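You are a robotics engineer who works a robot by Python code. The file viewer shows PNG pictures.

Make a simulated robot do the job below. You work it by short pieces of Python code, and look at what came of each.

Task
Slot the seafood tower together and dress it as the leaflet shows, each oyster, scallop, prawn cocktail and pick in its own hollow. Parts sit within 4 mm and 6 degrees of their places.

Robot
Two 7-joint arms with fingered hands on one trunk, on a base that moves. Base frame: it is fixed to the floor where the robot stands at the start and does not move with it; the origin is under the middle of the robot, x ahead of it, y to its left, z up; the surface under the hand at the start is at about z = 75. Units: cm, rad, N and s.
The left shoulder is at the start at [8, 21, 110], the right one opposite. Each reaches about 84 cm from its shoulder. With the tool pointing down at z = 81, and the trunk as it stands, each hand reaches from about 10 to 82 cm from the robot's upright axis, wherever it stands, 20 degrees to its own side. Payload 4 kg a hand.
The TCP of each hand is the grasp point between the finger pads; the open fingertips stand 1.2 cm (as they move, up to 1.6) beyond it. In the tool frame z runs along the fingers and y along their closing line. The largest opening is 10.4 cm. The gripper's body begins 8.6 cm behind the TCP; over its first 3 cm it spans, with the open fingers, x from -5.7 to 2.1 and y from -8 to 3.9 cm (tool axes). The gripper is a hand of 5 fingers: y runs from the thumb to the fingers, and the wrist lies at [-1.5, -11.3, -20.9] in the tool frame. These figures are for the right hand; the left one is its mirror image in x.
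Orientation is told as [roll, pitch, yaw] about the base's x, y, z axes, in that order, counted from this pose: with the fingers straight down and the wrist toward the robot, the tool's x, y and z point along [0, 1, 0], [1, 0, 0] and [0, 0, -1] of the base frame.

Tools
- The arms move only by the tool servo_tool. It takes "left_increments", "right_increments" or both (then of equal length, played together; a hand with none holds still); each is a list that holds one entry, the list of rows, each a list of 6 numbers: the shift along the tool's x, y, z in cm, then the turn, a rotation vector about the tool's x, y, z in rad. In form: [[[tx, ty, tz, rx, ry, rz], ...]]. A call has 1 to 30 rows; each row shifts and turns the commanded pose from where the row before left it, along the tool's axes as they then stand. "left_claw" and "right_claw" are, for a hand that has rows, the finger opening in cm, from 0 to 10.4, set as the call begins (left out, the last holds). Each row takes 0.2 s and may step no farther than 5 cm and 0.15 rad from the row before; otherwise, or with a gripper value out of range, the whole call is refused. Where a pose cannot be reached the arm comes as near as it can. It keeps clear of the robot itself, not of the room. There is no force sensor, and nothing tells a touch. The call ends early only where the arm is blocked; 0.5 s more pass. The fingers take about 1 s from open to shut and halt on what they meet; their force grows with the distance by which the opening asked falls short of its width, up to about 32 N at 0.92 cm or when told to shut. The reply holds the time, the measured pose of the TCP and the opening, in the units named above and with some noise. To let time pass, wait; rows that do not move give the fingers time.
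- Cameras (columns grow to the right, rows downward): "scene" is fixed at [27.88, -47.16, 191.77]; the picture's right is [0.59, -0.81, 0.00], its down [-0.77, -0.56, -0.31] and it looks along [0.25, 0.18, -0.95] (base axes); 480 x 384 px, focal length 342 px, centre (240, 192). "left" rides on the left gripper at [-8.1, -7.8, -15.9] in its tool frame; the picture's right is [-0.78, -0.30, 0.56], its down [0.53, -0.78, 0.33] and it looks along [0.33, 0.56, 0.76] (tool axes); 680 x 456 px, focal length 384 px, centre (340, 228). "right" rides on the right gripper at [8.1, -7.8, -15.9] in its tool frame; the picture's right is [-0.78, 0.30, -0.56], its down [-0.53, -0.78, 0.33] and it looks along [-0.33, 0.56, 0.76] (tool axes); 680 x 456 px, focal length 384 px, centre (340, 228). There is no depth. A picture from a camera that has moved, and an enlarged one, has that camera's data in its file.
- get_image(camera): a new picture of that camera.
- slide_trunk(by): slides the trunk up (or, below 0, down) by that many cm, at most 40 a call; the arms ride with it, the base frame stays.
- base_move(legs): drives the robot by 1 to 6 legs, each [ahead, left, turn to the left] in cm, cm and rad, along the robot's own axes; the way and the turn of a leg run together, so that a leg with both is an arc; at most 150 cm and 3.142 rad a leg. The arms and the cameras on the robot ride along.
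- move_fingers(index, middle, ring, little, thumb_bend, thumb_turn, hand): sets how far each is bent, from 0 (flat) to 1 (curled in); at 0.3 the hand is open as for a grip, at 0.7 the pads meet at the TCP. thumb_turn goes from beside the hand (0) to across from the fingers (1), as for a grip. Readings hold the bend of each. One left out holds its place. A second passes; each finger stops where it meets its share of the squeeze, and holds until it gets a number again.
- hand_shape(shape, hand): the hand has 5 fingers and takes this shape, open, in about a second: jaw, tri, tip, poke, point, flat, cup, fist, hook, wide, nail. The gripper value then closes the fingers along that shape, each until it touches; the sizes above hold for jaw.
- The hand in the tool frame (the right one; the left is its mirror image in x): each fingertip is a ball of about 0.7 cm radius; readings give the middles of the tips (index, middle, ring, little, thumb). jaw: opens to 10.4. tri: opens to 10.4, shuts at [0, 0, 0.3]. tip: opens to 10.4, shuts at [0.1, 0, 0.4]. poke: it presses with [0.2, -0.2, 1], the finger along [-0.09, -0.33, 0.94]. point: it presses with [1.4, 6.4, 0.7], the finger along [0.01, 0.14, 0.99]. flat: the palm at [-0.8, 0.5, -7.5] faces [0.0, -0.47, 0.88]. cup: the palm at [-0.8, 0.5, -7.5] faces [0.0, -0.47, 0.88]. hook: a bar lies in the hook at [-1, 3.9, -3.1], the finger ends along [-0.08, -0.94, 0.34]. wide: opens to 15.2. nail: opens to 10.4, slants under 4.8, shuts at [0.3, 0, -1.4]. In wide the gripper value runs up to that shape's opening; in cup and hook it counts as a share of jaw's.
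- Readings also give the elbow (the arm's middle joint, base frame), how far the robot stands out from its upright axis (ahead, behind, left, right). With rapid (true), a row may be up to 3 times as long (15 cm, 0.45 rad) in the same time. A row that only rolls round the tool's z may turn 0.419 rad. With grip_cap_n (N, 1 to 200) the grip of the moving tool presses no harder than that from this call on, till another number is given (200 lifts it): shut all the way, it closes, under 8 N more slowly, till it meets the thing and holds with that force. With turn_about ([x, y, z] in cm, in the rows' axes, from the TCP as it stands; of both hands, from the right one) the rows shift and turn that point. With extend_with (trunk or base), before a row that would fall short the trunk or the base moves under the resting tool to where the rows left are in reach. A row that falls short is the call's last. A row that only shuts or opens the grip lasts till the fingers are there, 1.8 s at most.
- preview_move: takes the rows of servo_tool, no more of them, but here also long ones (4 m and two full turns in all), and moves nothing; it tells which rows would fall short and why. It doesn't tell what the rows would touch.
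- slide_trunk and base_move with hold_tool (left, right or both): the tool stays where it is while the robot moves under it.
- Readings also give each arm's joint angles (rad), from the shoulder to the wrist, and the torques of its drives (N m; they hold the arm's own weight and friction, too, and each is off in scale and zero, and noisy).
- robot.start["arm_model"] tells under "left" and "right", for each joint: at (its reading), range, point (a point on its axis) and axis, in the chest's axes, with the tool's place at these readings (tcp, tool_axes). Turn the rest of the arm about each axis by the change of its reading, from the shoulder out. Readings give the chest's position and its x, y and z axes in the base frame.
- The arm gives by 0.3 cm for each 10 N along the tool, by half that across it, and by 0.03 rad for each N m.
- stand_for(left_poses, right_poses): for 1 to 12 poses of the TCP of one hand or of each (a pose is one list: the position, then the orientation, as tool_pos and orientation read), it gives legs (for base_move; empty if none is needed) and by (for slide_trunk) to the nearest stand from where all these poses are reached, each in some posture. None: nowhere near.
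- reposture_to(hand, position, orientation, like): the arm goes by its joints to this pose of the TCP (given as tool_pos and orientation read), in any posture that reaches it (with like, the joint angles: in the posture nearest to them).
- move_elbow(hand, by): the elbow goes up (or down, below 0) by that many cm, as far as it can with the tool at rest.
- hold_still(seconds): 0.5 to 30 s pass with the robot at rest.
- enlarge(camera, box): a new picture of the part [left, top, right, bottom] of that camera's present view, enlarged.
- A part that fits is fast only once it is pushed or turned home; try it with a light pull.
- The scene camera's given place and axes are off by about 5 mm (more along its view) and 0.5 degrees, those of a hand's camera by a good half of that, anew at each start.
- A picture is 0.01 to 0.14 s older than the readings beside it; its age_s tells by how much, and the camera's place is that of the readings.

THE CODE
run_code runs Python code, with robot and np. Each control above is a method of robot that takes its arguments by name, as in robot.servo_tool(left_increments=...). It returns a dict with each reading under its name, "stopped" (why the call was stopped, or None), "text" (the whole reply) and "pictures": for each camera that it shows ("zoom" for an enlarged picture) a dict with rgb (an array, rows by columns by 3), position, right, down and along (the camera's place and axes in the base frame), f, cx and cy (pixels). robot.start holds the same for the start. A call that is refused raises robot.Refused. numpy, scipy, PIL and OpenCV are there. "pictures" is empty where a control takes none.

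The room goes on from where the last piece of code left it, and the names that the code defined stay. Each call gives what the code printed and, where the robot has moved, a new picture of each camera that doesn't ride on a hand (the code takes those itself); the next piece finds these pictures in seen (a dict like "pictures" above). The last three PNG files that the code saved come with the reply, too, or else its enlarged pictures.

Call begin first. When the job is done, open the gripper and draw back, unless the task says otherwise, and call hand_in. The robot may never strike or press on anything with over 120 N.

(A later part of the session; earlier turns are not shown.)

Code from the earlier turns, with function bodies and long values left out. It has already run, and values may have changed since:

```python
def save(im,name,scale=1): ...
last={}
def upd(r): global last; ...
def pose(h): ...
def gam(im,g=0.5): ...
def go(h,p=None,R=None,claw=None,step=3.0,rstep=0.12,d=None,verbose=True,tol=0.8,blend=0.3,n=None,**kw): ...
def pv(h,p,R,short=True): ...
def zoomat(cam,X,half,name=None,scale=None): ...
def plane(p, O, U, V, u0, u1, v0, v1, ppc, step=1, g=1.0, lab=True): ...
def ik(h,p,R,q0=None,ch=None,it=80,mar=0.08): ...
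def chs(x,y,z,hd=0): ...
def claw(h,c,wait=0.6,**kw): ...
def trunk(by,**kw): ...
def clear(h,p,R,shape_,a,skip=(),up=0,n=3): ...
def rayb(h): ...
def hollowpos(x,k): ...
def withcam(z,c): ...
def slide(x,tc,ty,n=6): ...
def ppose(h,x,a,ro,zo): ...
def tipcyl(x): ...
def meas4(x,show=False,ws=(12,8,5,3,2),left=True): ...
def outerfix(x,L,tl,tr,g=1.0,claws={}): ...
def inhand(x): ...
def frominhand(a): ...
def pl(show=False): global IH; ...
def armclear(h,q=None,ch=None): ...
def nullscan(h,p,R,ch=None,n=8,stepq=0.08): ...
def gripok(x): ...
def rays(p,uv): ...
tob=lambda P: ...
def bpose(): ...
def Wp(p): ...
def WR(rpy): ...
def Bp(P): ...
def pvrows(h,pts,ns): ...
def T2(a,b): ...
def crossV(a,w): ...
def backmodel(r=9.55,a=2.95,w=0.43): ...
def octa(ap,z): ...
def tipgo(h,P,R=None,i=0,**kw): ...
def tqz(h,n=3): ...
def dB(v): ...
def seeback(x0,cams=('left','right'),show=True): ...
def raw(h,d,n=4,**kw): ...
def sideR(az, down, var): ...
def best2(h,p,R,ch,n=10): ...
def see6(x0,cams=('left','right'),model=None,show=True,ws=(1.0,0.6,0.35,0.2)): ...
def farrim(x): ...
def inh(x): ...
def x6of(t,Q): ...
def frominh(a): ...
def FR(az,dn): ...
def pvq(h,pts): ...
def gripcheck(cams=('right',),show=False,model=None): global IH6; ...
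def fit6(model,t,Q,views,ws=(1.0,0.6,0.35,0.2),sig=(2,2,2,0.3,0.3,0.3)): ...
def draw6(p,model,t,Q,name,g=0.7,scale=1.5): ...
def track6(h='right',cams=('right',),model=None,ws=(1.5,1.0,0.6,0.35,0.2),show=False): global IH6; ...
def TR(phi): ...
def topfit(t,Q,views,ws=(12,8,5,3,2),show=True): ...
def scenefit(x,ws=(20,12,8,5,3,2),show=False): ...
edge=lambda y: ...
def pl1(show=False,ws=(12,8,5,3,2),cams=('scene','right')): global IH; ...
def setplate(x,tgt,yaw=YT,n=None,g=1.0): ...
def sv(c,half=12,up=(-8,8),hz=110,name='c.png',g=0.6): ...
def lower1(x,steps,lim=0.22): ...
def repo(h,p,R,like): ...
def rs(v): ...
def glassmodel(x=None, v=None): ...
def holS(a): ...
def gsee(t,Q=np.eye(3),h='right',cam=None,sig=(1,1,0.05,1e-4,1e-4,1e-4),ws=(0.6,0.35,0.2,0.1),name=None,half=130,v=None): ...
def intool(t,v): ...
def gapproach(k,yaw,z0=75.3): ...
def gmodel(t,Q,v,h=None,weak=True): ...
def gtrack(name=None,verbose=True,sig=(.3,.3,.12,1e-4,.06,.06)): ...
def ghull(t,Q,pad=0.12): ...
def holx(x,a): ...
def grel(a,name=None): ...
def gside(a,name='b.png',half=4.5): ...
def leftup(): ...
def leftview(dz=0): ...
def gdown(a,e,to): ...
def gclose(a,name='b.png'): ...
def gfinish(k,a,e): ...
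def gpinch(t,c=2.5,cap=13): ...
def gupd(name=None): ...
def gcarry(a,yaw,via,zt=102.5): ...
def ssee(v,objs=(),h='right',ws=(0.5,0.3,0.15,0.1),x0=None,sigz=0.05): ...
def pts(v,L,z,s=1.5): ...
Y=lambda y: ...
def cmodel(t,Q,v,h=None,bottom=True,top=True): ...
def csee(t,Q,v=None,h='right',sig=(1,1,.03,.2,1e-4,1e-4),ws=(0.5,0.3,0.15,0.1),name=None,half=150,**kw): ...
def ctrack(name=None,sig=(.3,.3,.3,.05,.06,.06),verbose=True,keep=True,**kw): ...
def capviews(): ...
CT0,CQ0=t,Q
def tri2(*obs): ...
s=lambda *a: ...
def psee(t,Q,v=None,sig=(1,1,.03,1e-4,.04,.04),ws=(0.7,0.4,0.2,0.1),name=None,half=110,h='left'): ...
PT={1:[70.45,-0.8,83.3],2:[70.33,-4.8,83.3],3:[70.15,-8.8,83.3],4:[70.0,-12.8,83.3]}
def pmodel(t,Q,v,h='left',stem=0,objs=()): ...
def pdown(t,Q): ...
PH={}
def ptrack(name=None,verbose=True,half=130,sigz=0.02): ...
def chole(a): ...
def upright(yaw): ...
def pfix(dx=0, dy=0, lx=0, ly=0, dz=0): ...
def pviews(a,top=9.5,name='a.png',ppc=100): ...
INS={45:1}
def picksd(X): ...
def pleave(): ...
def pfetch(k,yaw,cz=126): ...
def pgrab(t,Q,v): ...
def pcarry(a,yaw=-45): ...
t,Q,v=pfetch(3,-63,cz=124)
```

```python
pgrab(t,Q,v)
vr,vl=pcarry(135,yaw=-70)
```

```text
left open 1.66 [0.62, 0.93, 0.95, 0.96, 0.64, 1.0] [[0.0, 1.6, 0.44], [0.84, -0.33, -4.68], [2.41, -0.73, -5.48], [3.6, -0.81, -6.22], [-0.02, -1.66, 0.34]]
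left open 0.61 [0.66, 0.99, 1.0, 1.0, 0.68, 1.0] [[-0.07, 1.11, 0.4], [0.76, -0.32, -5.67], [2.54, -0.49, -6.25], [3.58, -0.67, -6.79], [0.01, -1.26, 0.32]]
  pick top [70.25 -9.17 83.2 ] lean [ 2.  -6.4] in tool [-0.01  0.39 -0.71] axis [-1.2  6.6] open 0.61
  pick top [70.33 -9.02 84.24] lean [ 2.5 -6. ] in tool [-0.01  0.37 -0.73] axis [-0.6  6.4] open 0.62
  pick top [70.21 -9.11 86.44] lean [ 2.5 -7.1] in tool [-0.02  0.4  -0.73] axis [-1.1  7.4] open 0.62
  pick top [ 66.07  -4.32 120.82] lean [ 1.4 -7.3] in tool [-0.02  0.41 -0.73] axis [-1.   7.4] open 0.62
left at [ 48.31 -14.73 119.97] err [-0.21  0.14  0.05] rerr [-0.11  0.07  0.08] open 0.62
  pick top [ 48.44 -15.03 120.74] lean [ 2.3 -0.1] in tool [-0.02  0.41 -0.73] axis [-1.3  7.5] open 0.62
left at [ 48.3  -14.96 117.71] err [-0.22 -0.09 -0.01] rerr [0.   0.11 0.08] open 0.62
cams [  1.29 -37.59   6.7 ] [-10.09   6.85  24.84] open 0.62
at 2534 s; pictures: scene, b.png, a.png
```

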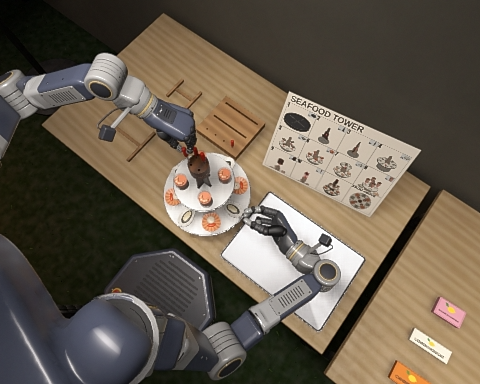

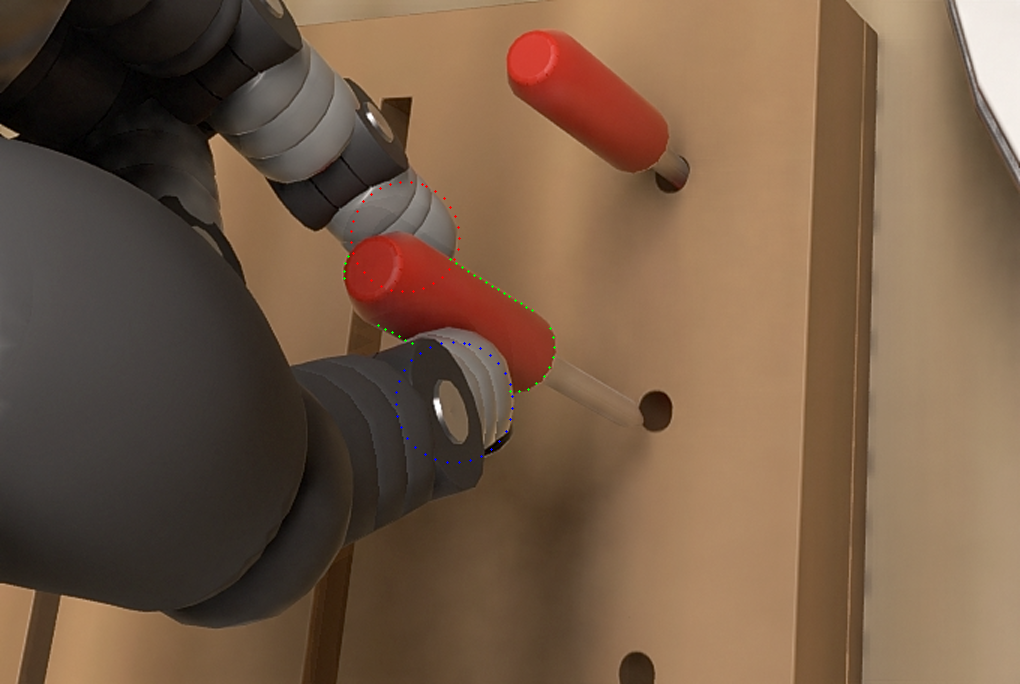

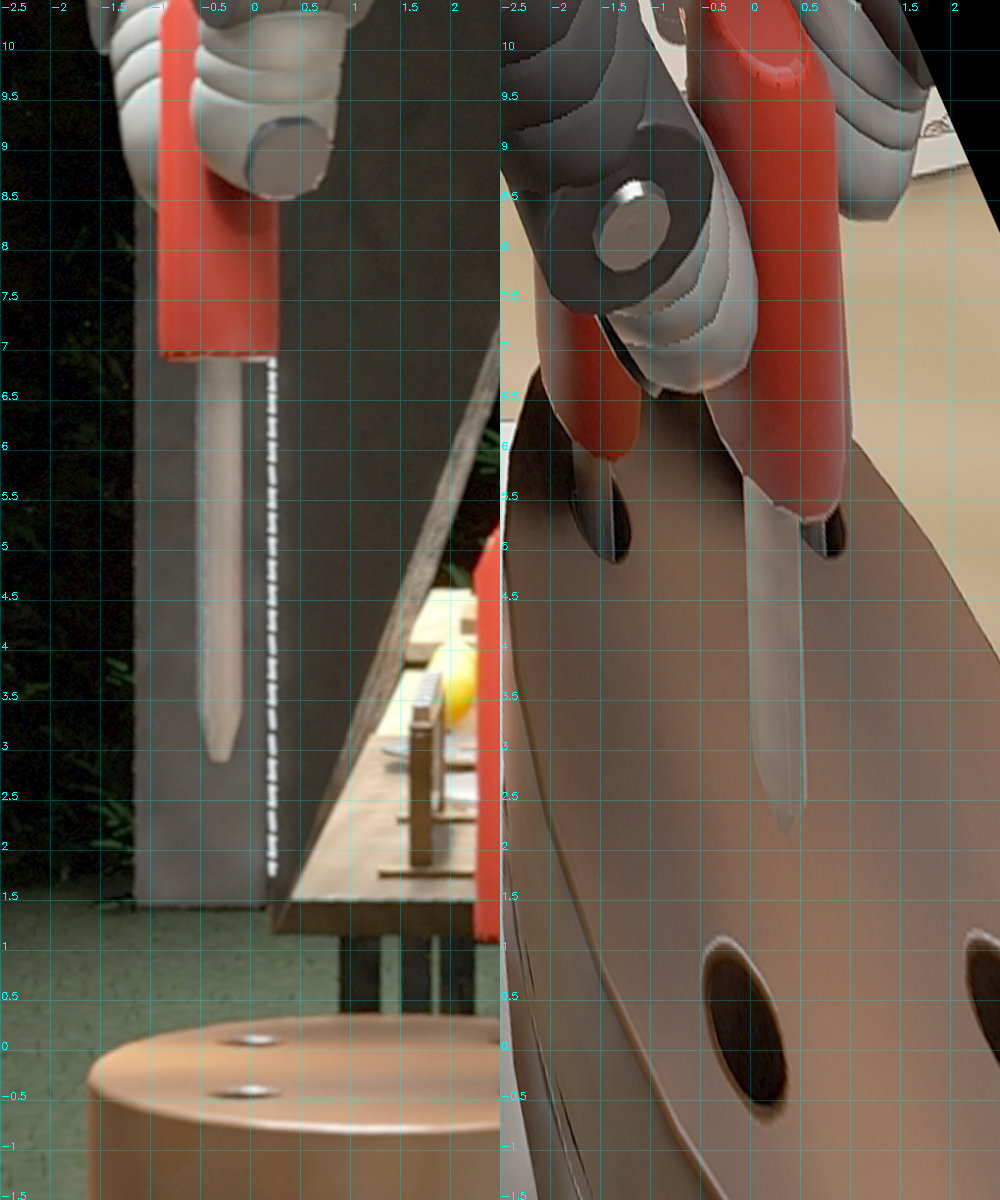

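```python
pfix(dx=0.27,dy=0.2,ly=1.3); trunk(-2.2); upd(robot.hold_still(seconds=0.6)); vr,vl=pviews(135,8.5)
```

```text
cams [  1.3  -37.67   4.46] [-9.95  6.33 22.76] open 0.62
at 2537 s; pictures: scene, a.png
```

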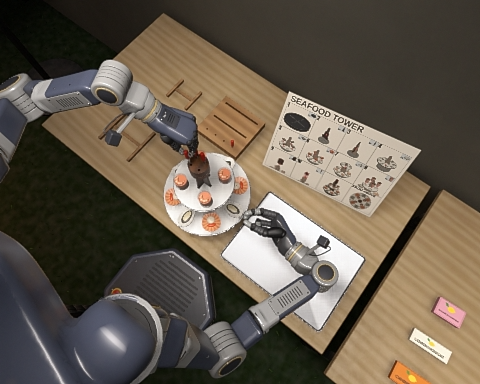

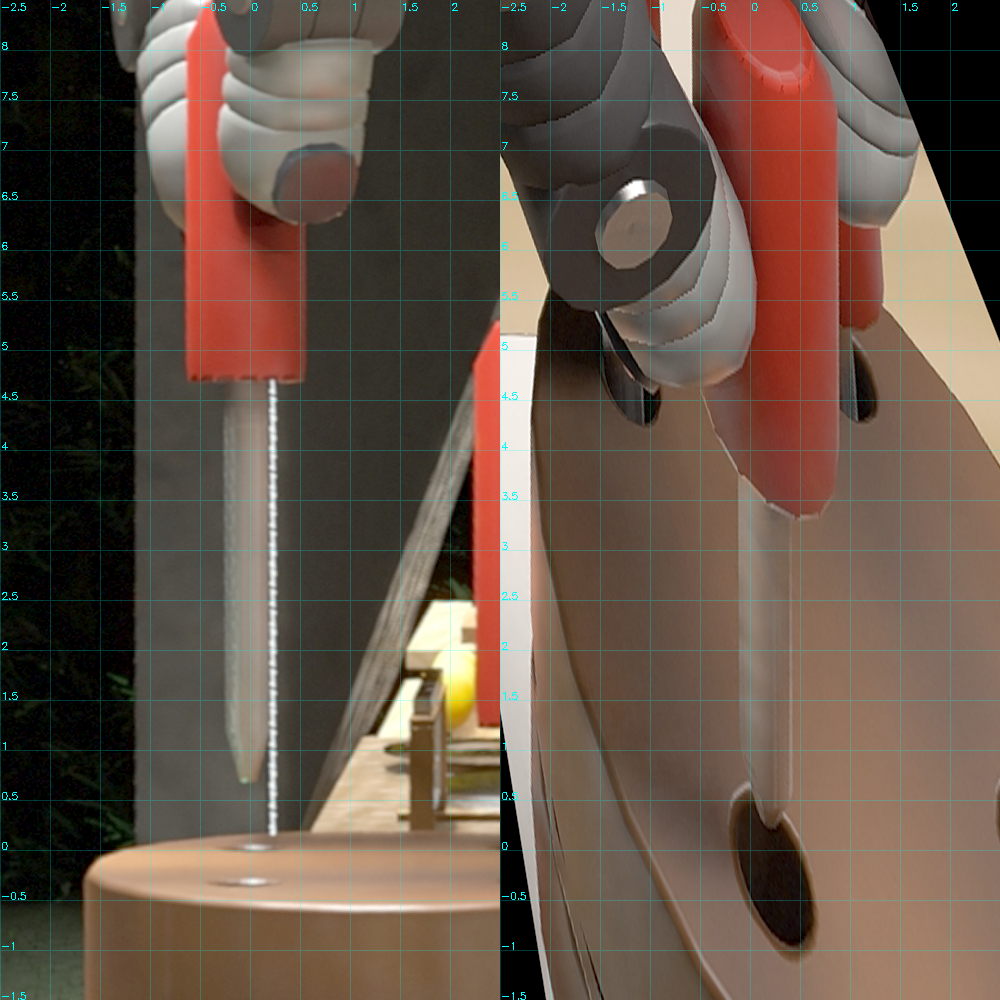

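```python
trunk(-1.1); upd(robot.hold_still(seconds=0.5)); ptrack(sigz=0.1); pviews(135,8,'b.png')
assert abs(PH['R'][0,2])<0.08
trunk(-1.0); trunk(-0.95); upd(robot.hold_still(seconds=0.5)); ptrack(sigz=0.1); vr,vl=pviews(135,7)
```

```text
pick top [ 48.81 -15.18 113.27] lean [ 2.3 -1. ] in tool [-0.01  0.4  -0.71] axis [-1.1  7. ] open 0.62
cams [  1.43 -37.67   3.37] [-9.88  6.47 21.66] open 0.62
  pick top [ 48.72 -15.28 111.32] lean [ 2.5 -1.5] in tool [-0.02  0.42 -0.71] axis [-1.2  7.4] open 0.62
cams [  1.21 -37.55   1.35] [-9.97  6.4  19.71] open 0.62
at 2541 s; pictures: scene, b.png, a.png
```

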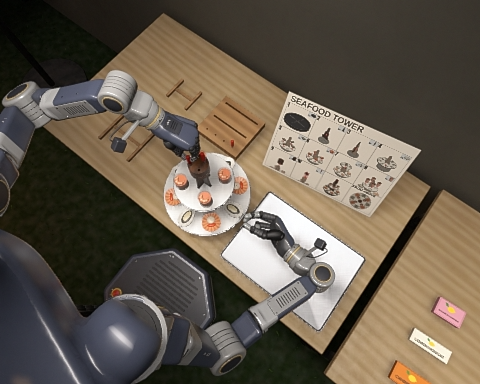

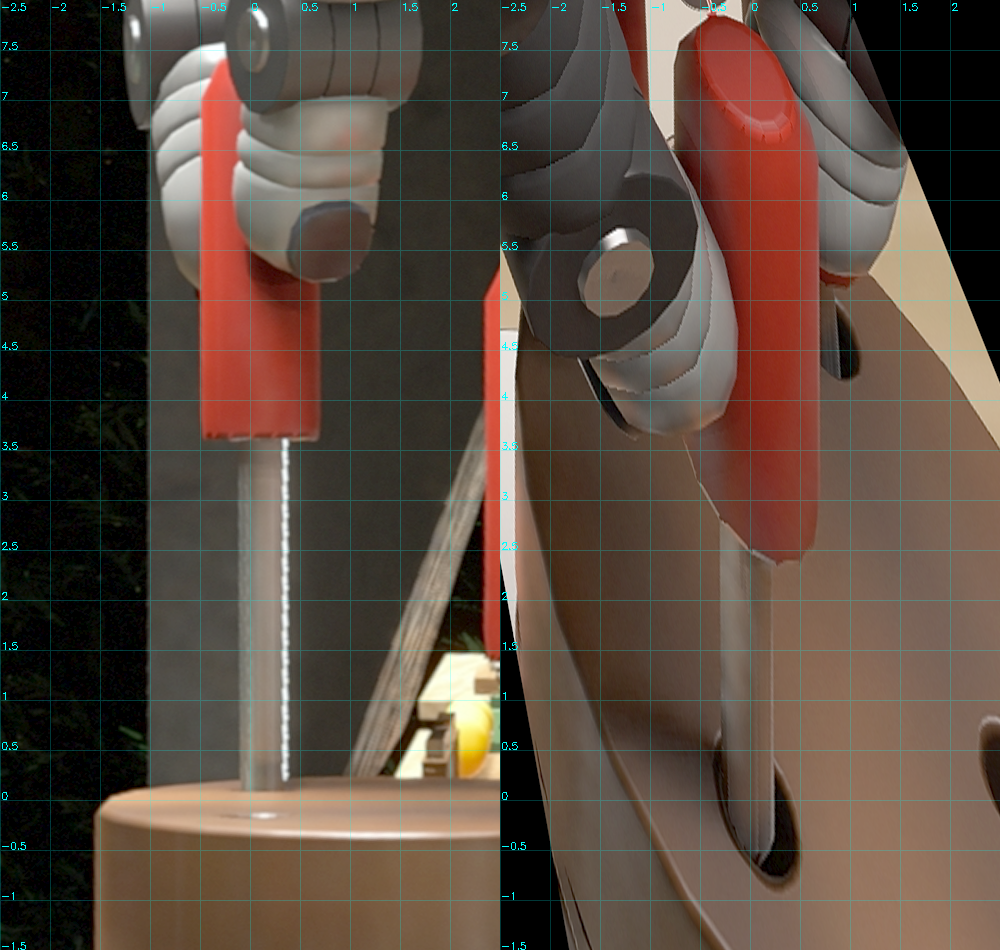

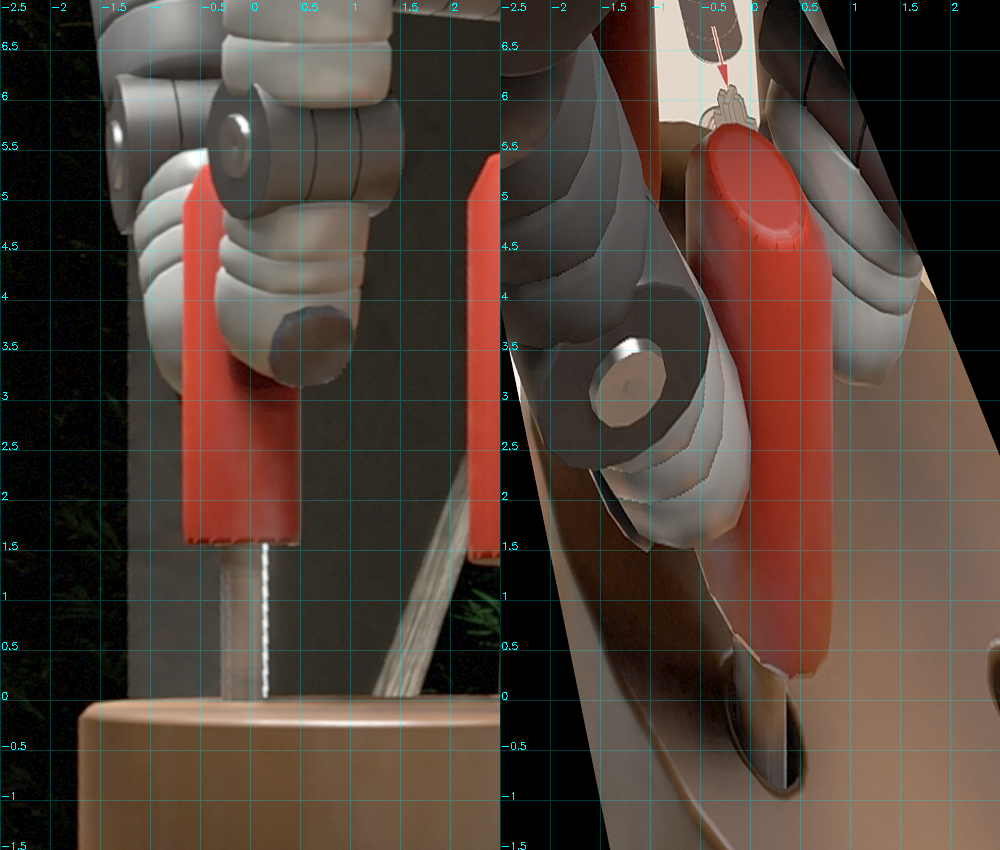

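```python
claw('left',1.7,wait=1.0); claw('left',2.1,wait=0.6); vr,vl=pviews(135,7)
INS[135]=3
pleave()
PT[4]=np.array([70.05,-12.85,83.3])
for cz in (118,121):
  for yw in (-65,-70,-75,-80):
    p=PT[4]+[0,0,-0.8]; ch=chs(last['robot x, y, heading'][0]+0.2,last['robot x, y, heading'][1],cz)
    r=ik('left',p,Y(yw),[0.17,1.07,-1.09,0.53,1.47,-0.95,-1.02],ch,it=100)
    print(cz,yw,round(r[1],3),round(r[2],2),armclear('left',r[0],ch)[0],clear('left',p,Y(yw),'tip',2.2,skip=('rack',),up=25)[:2])
  print(clear('right',pose('right')[0]+[0,0,cz-last['chest position'][2]],pose('right')[1],'tri',1.0))
```

```text
left open 1.65 [0.62, 0.93, 0.95, 0.96, 0.64, 1.0] [[-0.11, 1.66, 0.47], [0.88, -0.38, -4.7], [2.58, -0.64, -5.62], [3.7, -0.91, -6.16], [-0.02, -1.73, 0.35]]
left open 1.94 [0.61, 0.93, 0.95, 0.96, 0.63, 1.0] [[0.01, 1.72, 0.4], [0.86, -0.25, -4.63], [2.58, -0.64, -5.62], [3.7, -0.91, -6.16], [0.1, -1.86, 0.26]]
cams [  1.2  -37.55   1.35] [-9.98  6.41 19.72] open 1.94
left [ 48.75 -14.94 116.22] [5.31, -14.76, 133.83]
118 -65 0.0 0.55 (7.8, 'C1') [(1.28, 'C1'), (4.27, 'big')]
118 -70 0.0 0.62 (8.1, 'C1') [(2.03, 'C1'), (4.49, 'big')]
118 -75 0.0 0.71 (8.3, 'C1') [(2.91, 'C1'), (4.69, 'big')]
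118 -80 0.0 0.81 (8.4, 'C1') [(3.85, 'C1'), (4.86, 'big')]
[(4.42, 'O3'), (4.85, 'big'), (5.01, 'table')]
121 -65 0.0 0.62 (7.8, 'C1') [(1.28, 'C1'), (4.27, 'big')]
121 -70 0.0 0.7 (8.1, 'C1') [(2.03, 'C1'), (4.49, 'big')]
121 -75 0.0 0.8 (8.4, 'C1') [(2.91, 'C1'), (4.69, 'big')]
121 -80 0.008 0.94 (8.5, 'C1') [(3.85, 'C1'), (4.86, 'big')]
[(6.31, 'O3'), (7.21, 'big'), (8.01, 'table')]
at 2547 s; pictures: scene, a.png
```

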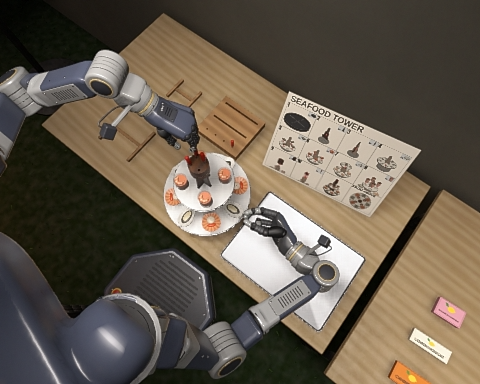

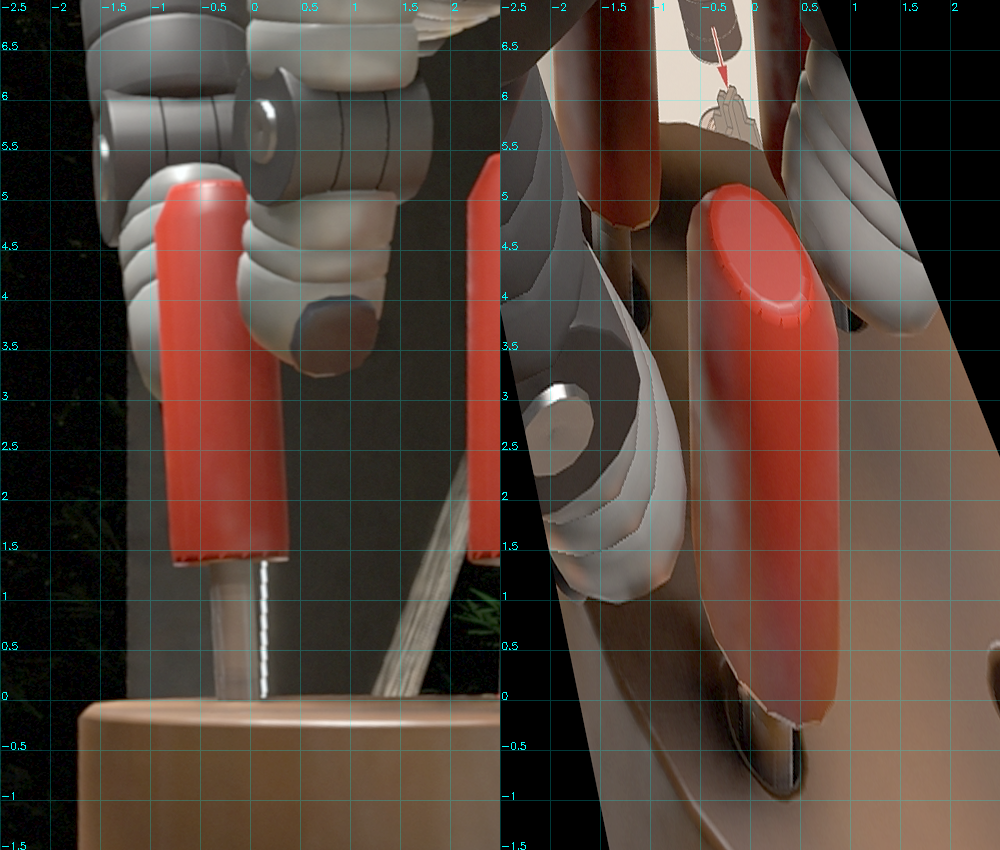

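```python
def pfetch(k,yaw,cz=126):
    R=Y(yaw); P=np.array(PT[k])
    go('left',[P[0]-2,P[1]+5,115],R,claw=2.8,verbose=False)
    assert pv('left',[P[0],P[1]+3,104],R)
    go('left',[P[0],P[1]+3,104],R,verbose=False)
    trunk(cz+4-last['chest position'][2]); print(pose('left')[0],clear('right',*pose('right'),'tri',1.0)[0],clear('left',*pose('left'),'tip',2.2,skip=('rack',)))
    assert pv('left',P+[0,0,3.4],R)
    go('left',P+[0,0,3.4],R,step=1.5); upd(robot.hold_still(seconds=0.5)); print(armclear('left'),last['left_joint angles'],clear('left',*pose('left'),'tip',2.2,skip=('rack',)))
    zs=zoomat('scene',np.array([60,-8,95.]),45,'c.png')
pfetch(4,-75,cz=119)
t,Q,v=psee(PT[4],np.eye(3),name='a.png'); print(t,intool(t,v))
```

```text
[69.95 -9.93 92.8 ] (7.78, 'O3') [(10.04, 'leaflet'), (10.38, 'small'), (10.72, 'picks')]
left at [ 70.02 -12.87  86.69] err [-0.03 -0.02 -0.01] rerr [-0.04 -0.07 -0.06] open 2.58
[(11.5, 'C1'), (12.3, 'cap'), (12.6, 'picks')] [0.056, 1.201, -1.068, 0.428, 1.567, -1.112, -1.175] [(5.75, 'C1'), (6.13, 'O1'), (6.2, 'big')]
[ 69.84 -12.79  83.3 ] [-0.16 -0.12  3.37]
at 2555 s; pictures: scene, c.png, a.png
```

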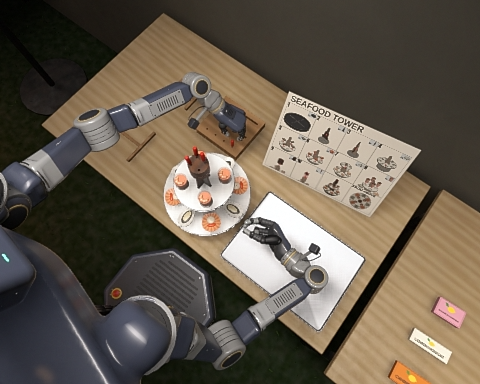

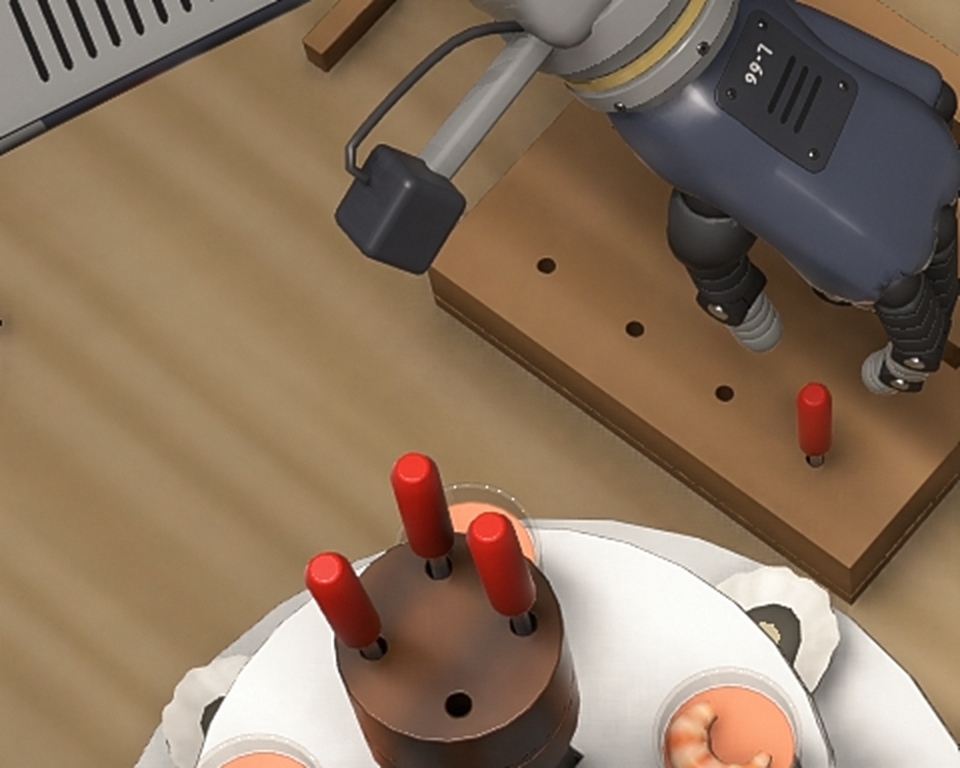

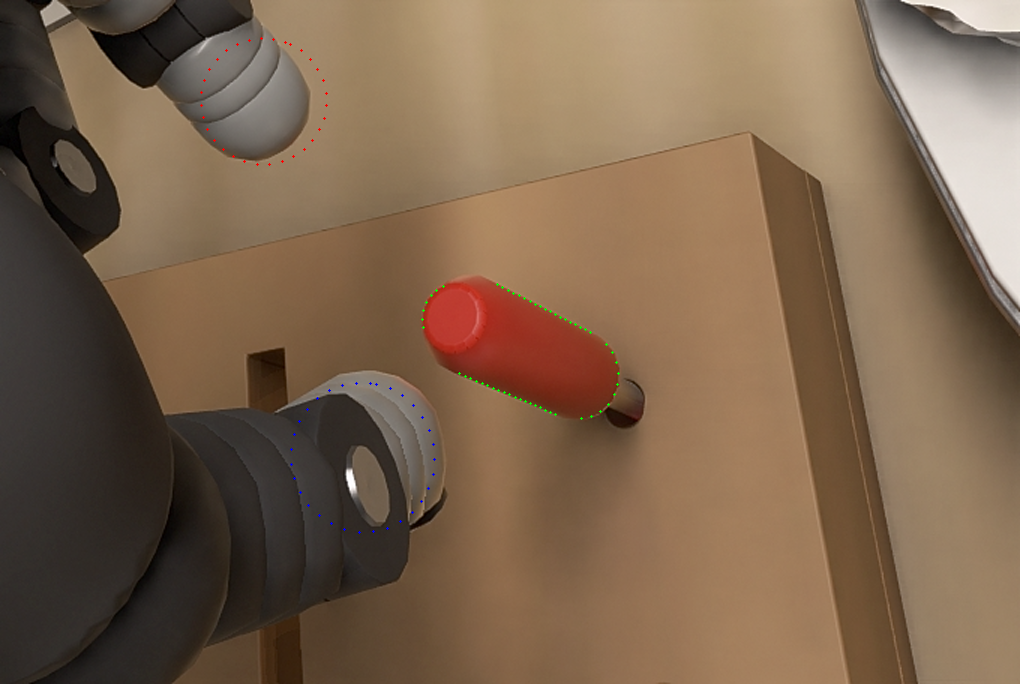

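```python
t,Q,v=pdown(t,Q)
pgrab(t,Q,v)
go('left',d=[0,2,4],step=1.5,verbose=False)
vr,vl=pcarry(225,yaw=-45)
```

```text
hover [ 69.84 -12.79  83.3 ] [-0.15 -0.12  4.12]
at [ 69.97 -12.96  83.29] [ 0.8 -3.4] [-0.06 -0.05  0.05]
left open 1.74 [0.61, 0.93, 0.95, 0.96, 0.63, 1.0] [[0.1, 1.66, 0.46], [1.0, -0.42, -4.73], [2.58, -0.64, -5.62], [3.59, -0.84, -6.2], [0.04, -1.78, 0.36]]
left open 0.66 [0.67, 1.0, 1.0, 1.0, 0.67, 1.0] [[-0.05, 1.03, 0.41], [0.79, -0.37, -5.97], [2.5, -0.5, -6.55], [3.71, -0.56, -6.96], [-0.01, -1.14, 0.29]]
  pick top [ 70.26 -13.1   83.26] lean [ 2.4 -6.8] in tool [ 0.12  0.37 -0.68] axis [0.7 7.2] open 0.66
  pick top [ 70.27 -13.1   84.25] lean [ 2.4 -5.6] in tool [ 0.11  0.33 -0.7 ] axis [0.9 6.1] open 0.66
  pick top [ 70.19 -13.1   86.57] lean [ 2.6 -5.4] in tool [ 0.12  0.32 -0.7 ] axis [1.1 5.9] open 0.66
  pick top [ 66.28  -4.25 120.56] lean [ 4.9 -2.7] in tool [ 0.11  0.3  -0.7 ] axis [1.2 5.3] open 0.66
left at [ 48.18 -17.86 120.15] err [-0.23 -0.07  0.17] rerr [0.26 0.16 0.12] open 0.66
  pick top [ 48.45 -17.96 120.86] lean [ 2.6 -0.3] in tool [ 0.11  0.3  -0.7 ] axis [1.2 5.3] open 0.66
left at [ 48.15 -17.74 117.84] err [-0.26  0.05  0.06] rerr [0.3  0.2  0.06] open 0.66
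cams [  1.36 -34.82   6.53] [-12.22   0.66  25.06] open 0.66
at 2576 s; pictures: scene, b.png, a.png
```

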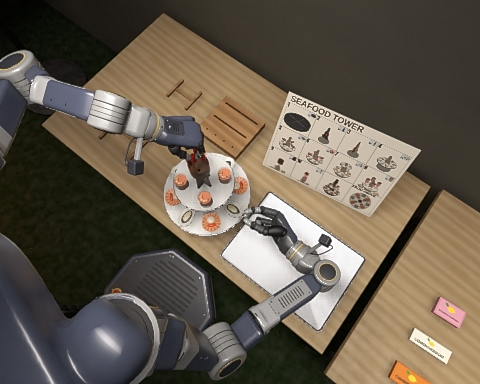

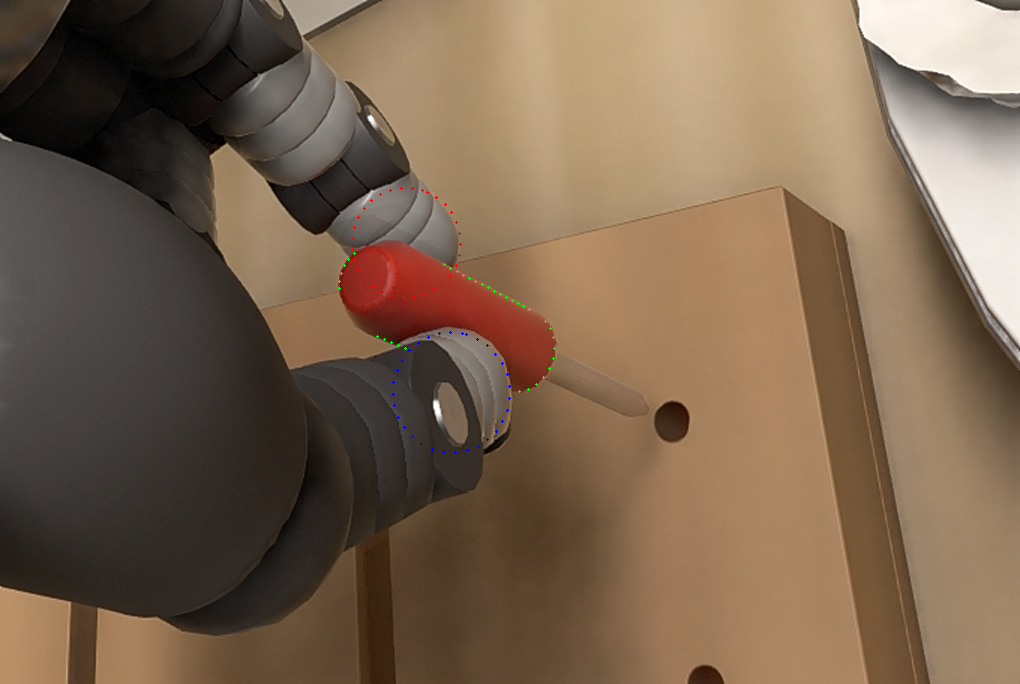

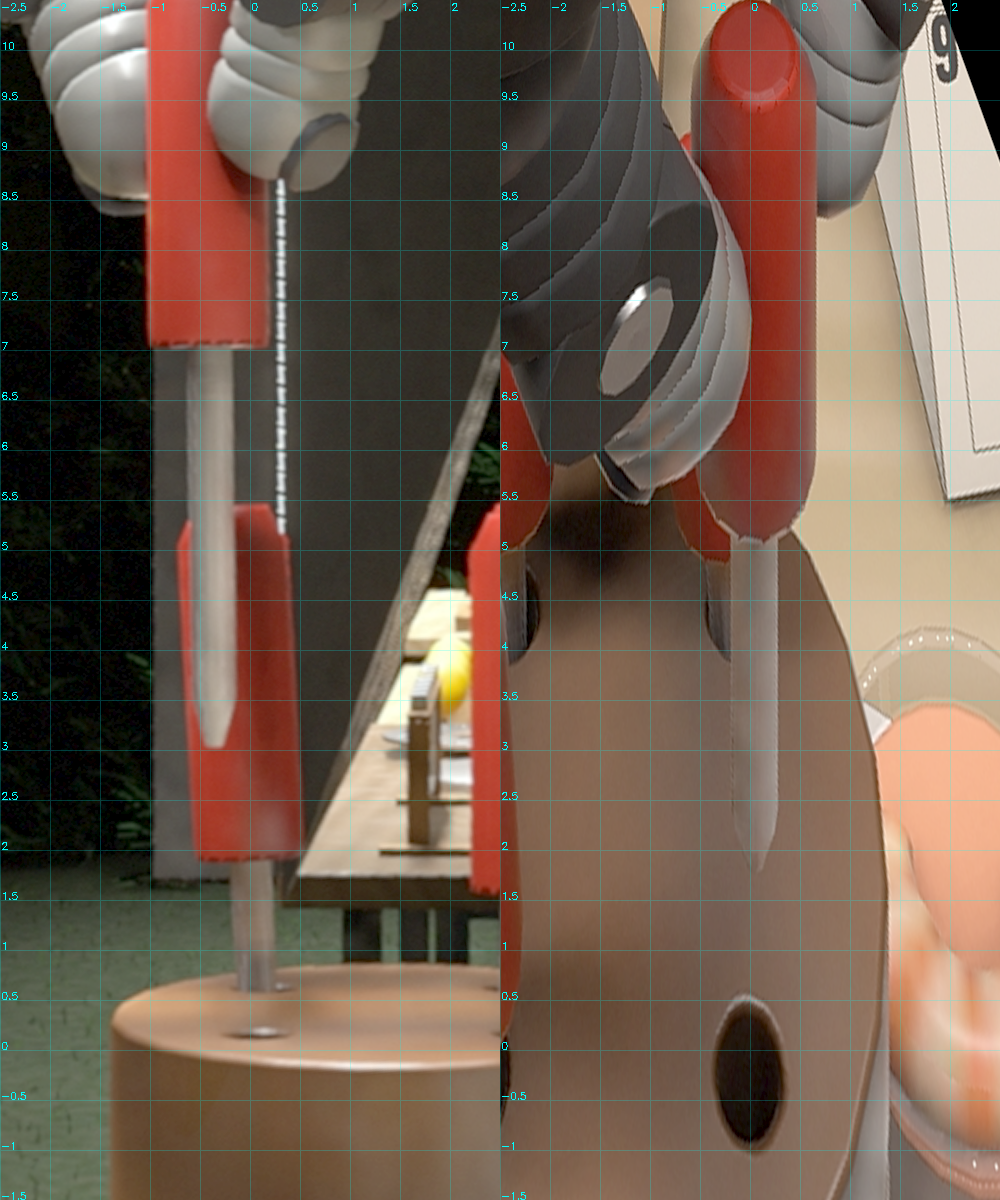

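```python
pfix(dx=0.39,dy=0.04,lx=-0.9); trunk(-2.25); upd(robot.hold_still(seconds=0.6)); vr,vl=pviews(225,8.5)
```

```text
cams [  1.28 -34.88   4.27] [-11.55   0.93  22.81] open 0.66
at 2579 s; pictures: scene, a.png
```

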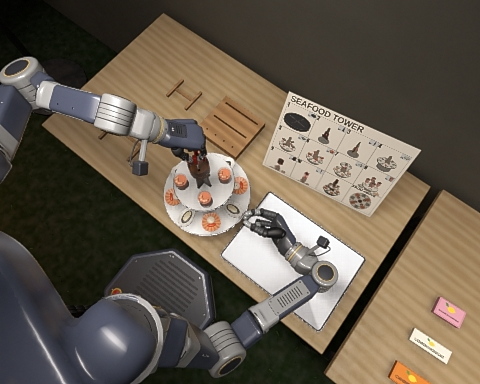

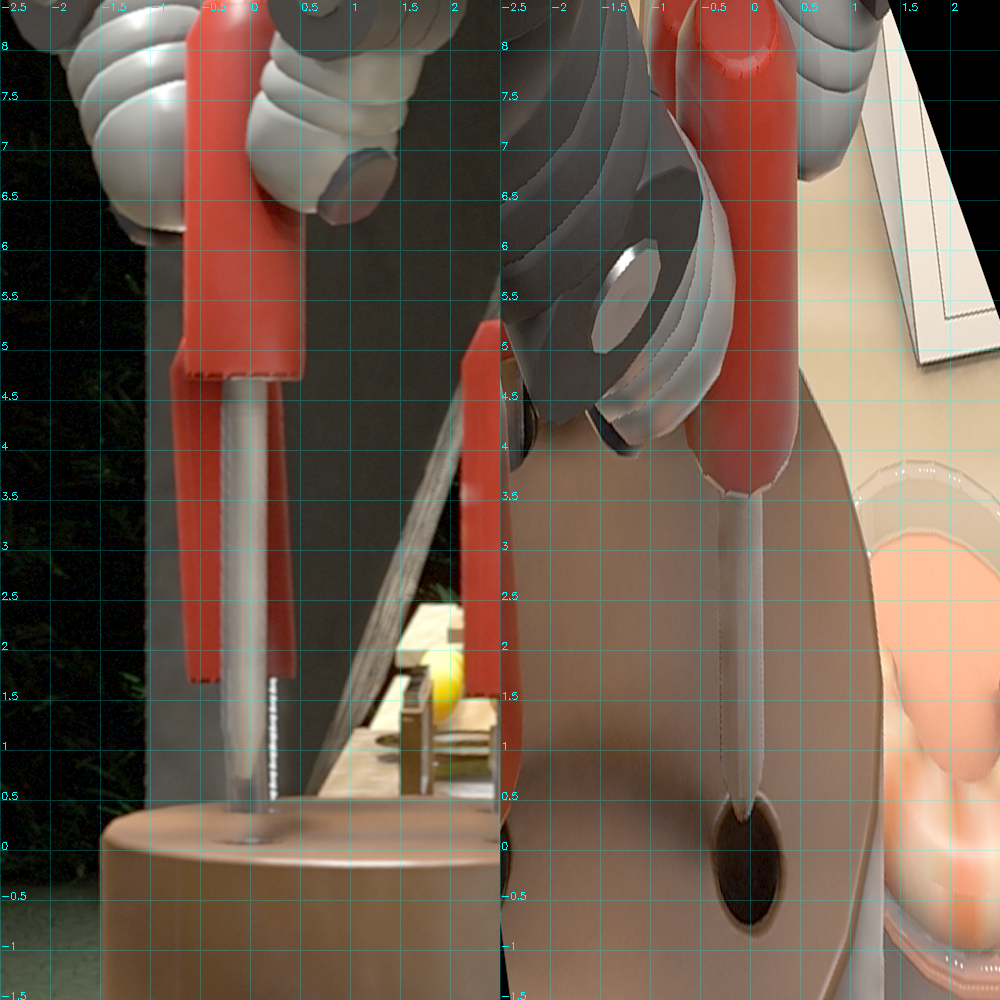

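```python
trunk(-1.1); upd(robot.hold_still(seconds=0.5)); ptrack(sigz=0.1); pviews(225,8,'b.png')
assert abs(PH['R'][0,2])<0.08
trunk(-1.0); trunk(-0.95); upd(robot.hold_still(seconds=0.5)); ptrack(sigz=0.1); vr,vl=pviews(225,7)
```

```text
pick top [ 48.83 -17.89 113.12] lean [ 3.4 -1.3] in tool [ 0.1   0.36 -0.67] axis [0.3 6.3] open 0.66
cams [  1.22 -34.77   2.91] [-11.65   0.85  21.7 ] open 0.66
  pick top [ 48.97 -17.92 111.21] lean [ 4.  -0.6] in tool [ 0.15  0.35 -0.67] axis [1.2 6.2] open 0.66
cams [  1.35 -34.88   1.16] [-11.54   0.78  19.79] open 0.66
at 2583 s; pictures: scene, b.png, a.png
```

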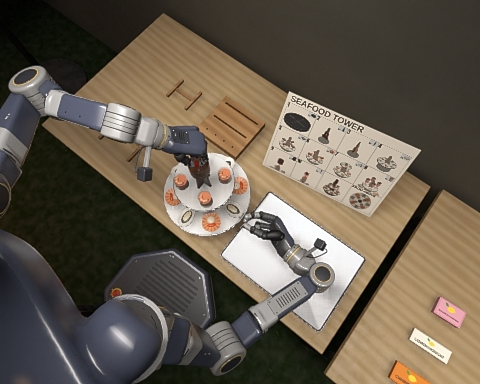

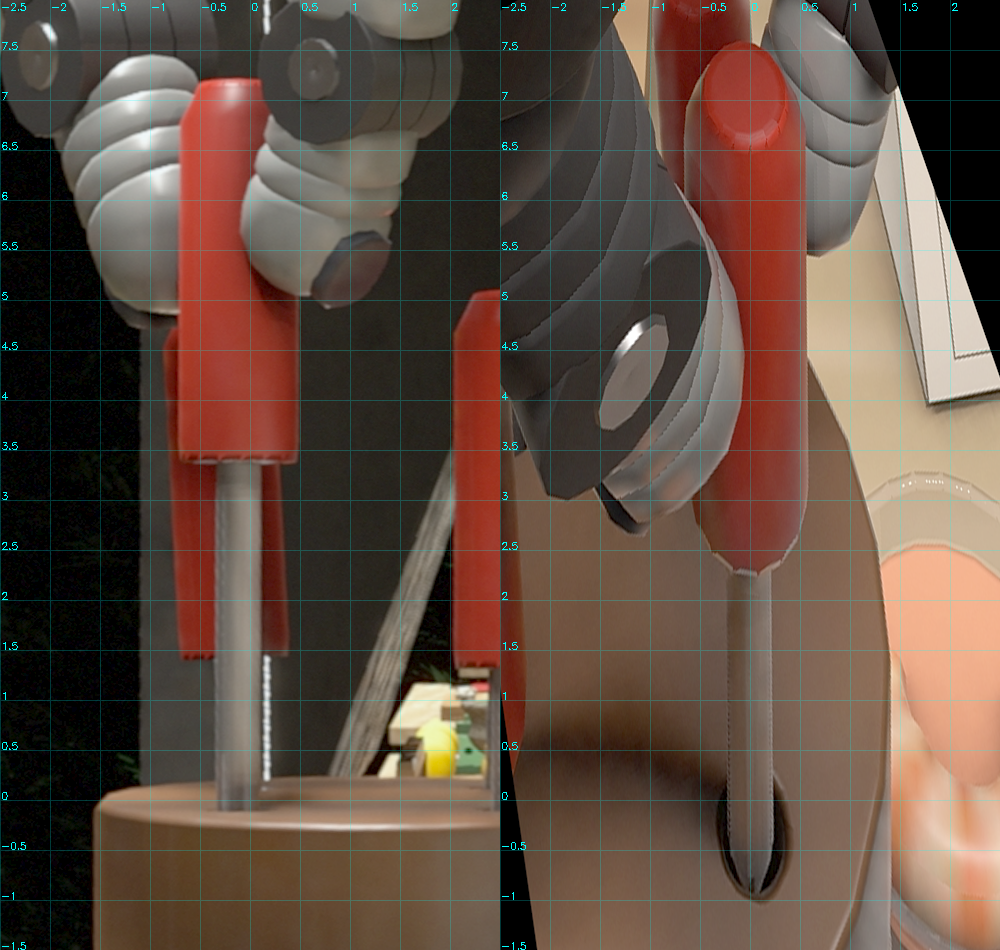

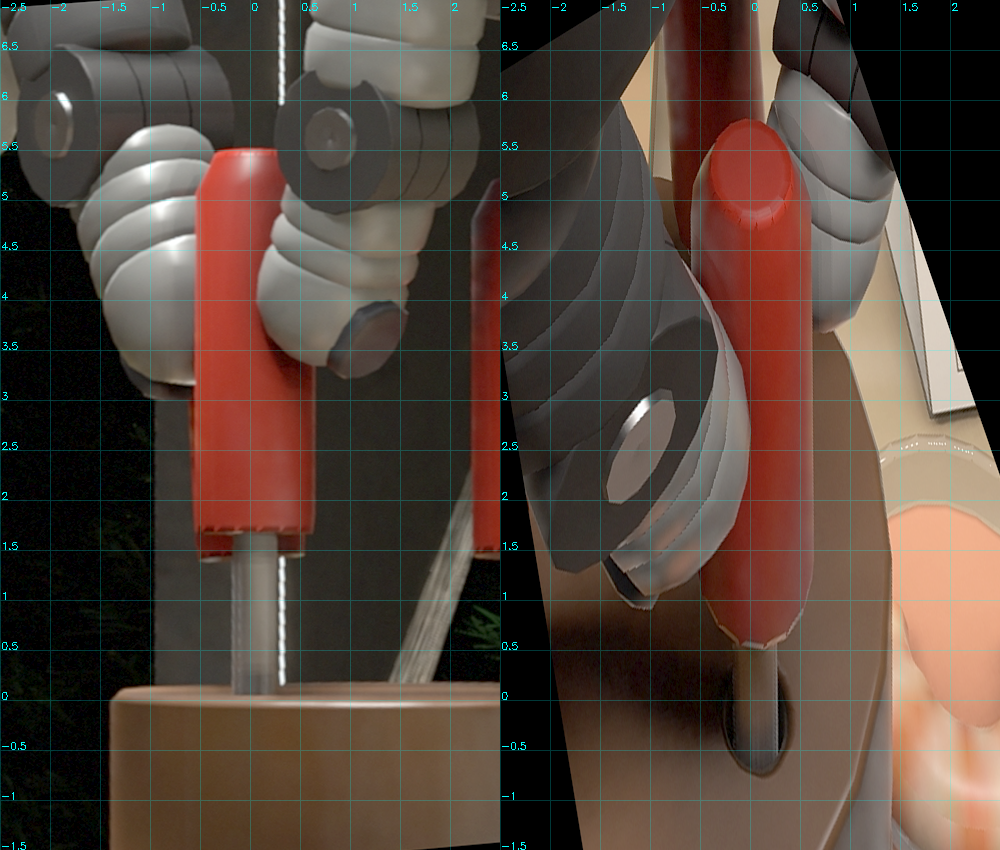

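```python
trunk(-0.15); claw('left',1.7,wait=1.0); claw('left',2.1,wait=0.6)
INS[225]=4
pleave(); upd(robot.hold_still(seconds=2))
C0=CT0+[0,0,4.8]
vr=zoomat('right',C0+[0,0,1],80); save(plane(vr,C0,[1,0,0],[0,0,1],-4,4,-6,7,80,1,0.6),'a.png'); VF1=vr
vl=zoomat('left',C0+[0,0,2],110); save(gam(vl['rgb'],0.7),'b.png',1.5); VF2=vl
go('left',[52,12,118],Y(-45)); upd(robot.hold_still(seconds=0.5))
VF3=zoomat('scene',C0+[0,0,2],40,'c.png')
```

```text
left open 1.73 [0.63, 0.93, 0.95, 0.96, 0.64, 1.0] [[-0.08, 1.51, 0.44], [0.86, -0.45, -4.74], [2.57, -0.68, -5.52], [3.6, -0.76, -6.19], [0.02, -1.7, 0.32]]
left open 2.06 [0.62, 0.93, 0.95, 0.96, 0.63, 1.0] [[-0.05, 1.7, 0.38], [0.86, -0.45, -4.74], [2.57, -0.68, -5.52], [3.6, -0.76, -6.19], [-0.03, -1.85, 0.27]]
left [ 48.57 -17.75 116.5 ] [5.24, -14.77, 133.36]
left at [ 51.92  12.02 118.11] err [-0.08  0.02  0.11] rerr [-0.12 -0.12  0.02] open 2.06
at 2594 s; pictures: scene, a.png, b.png, c.png
```

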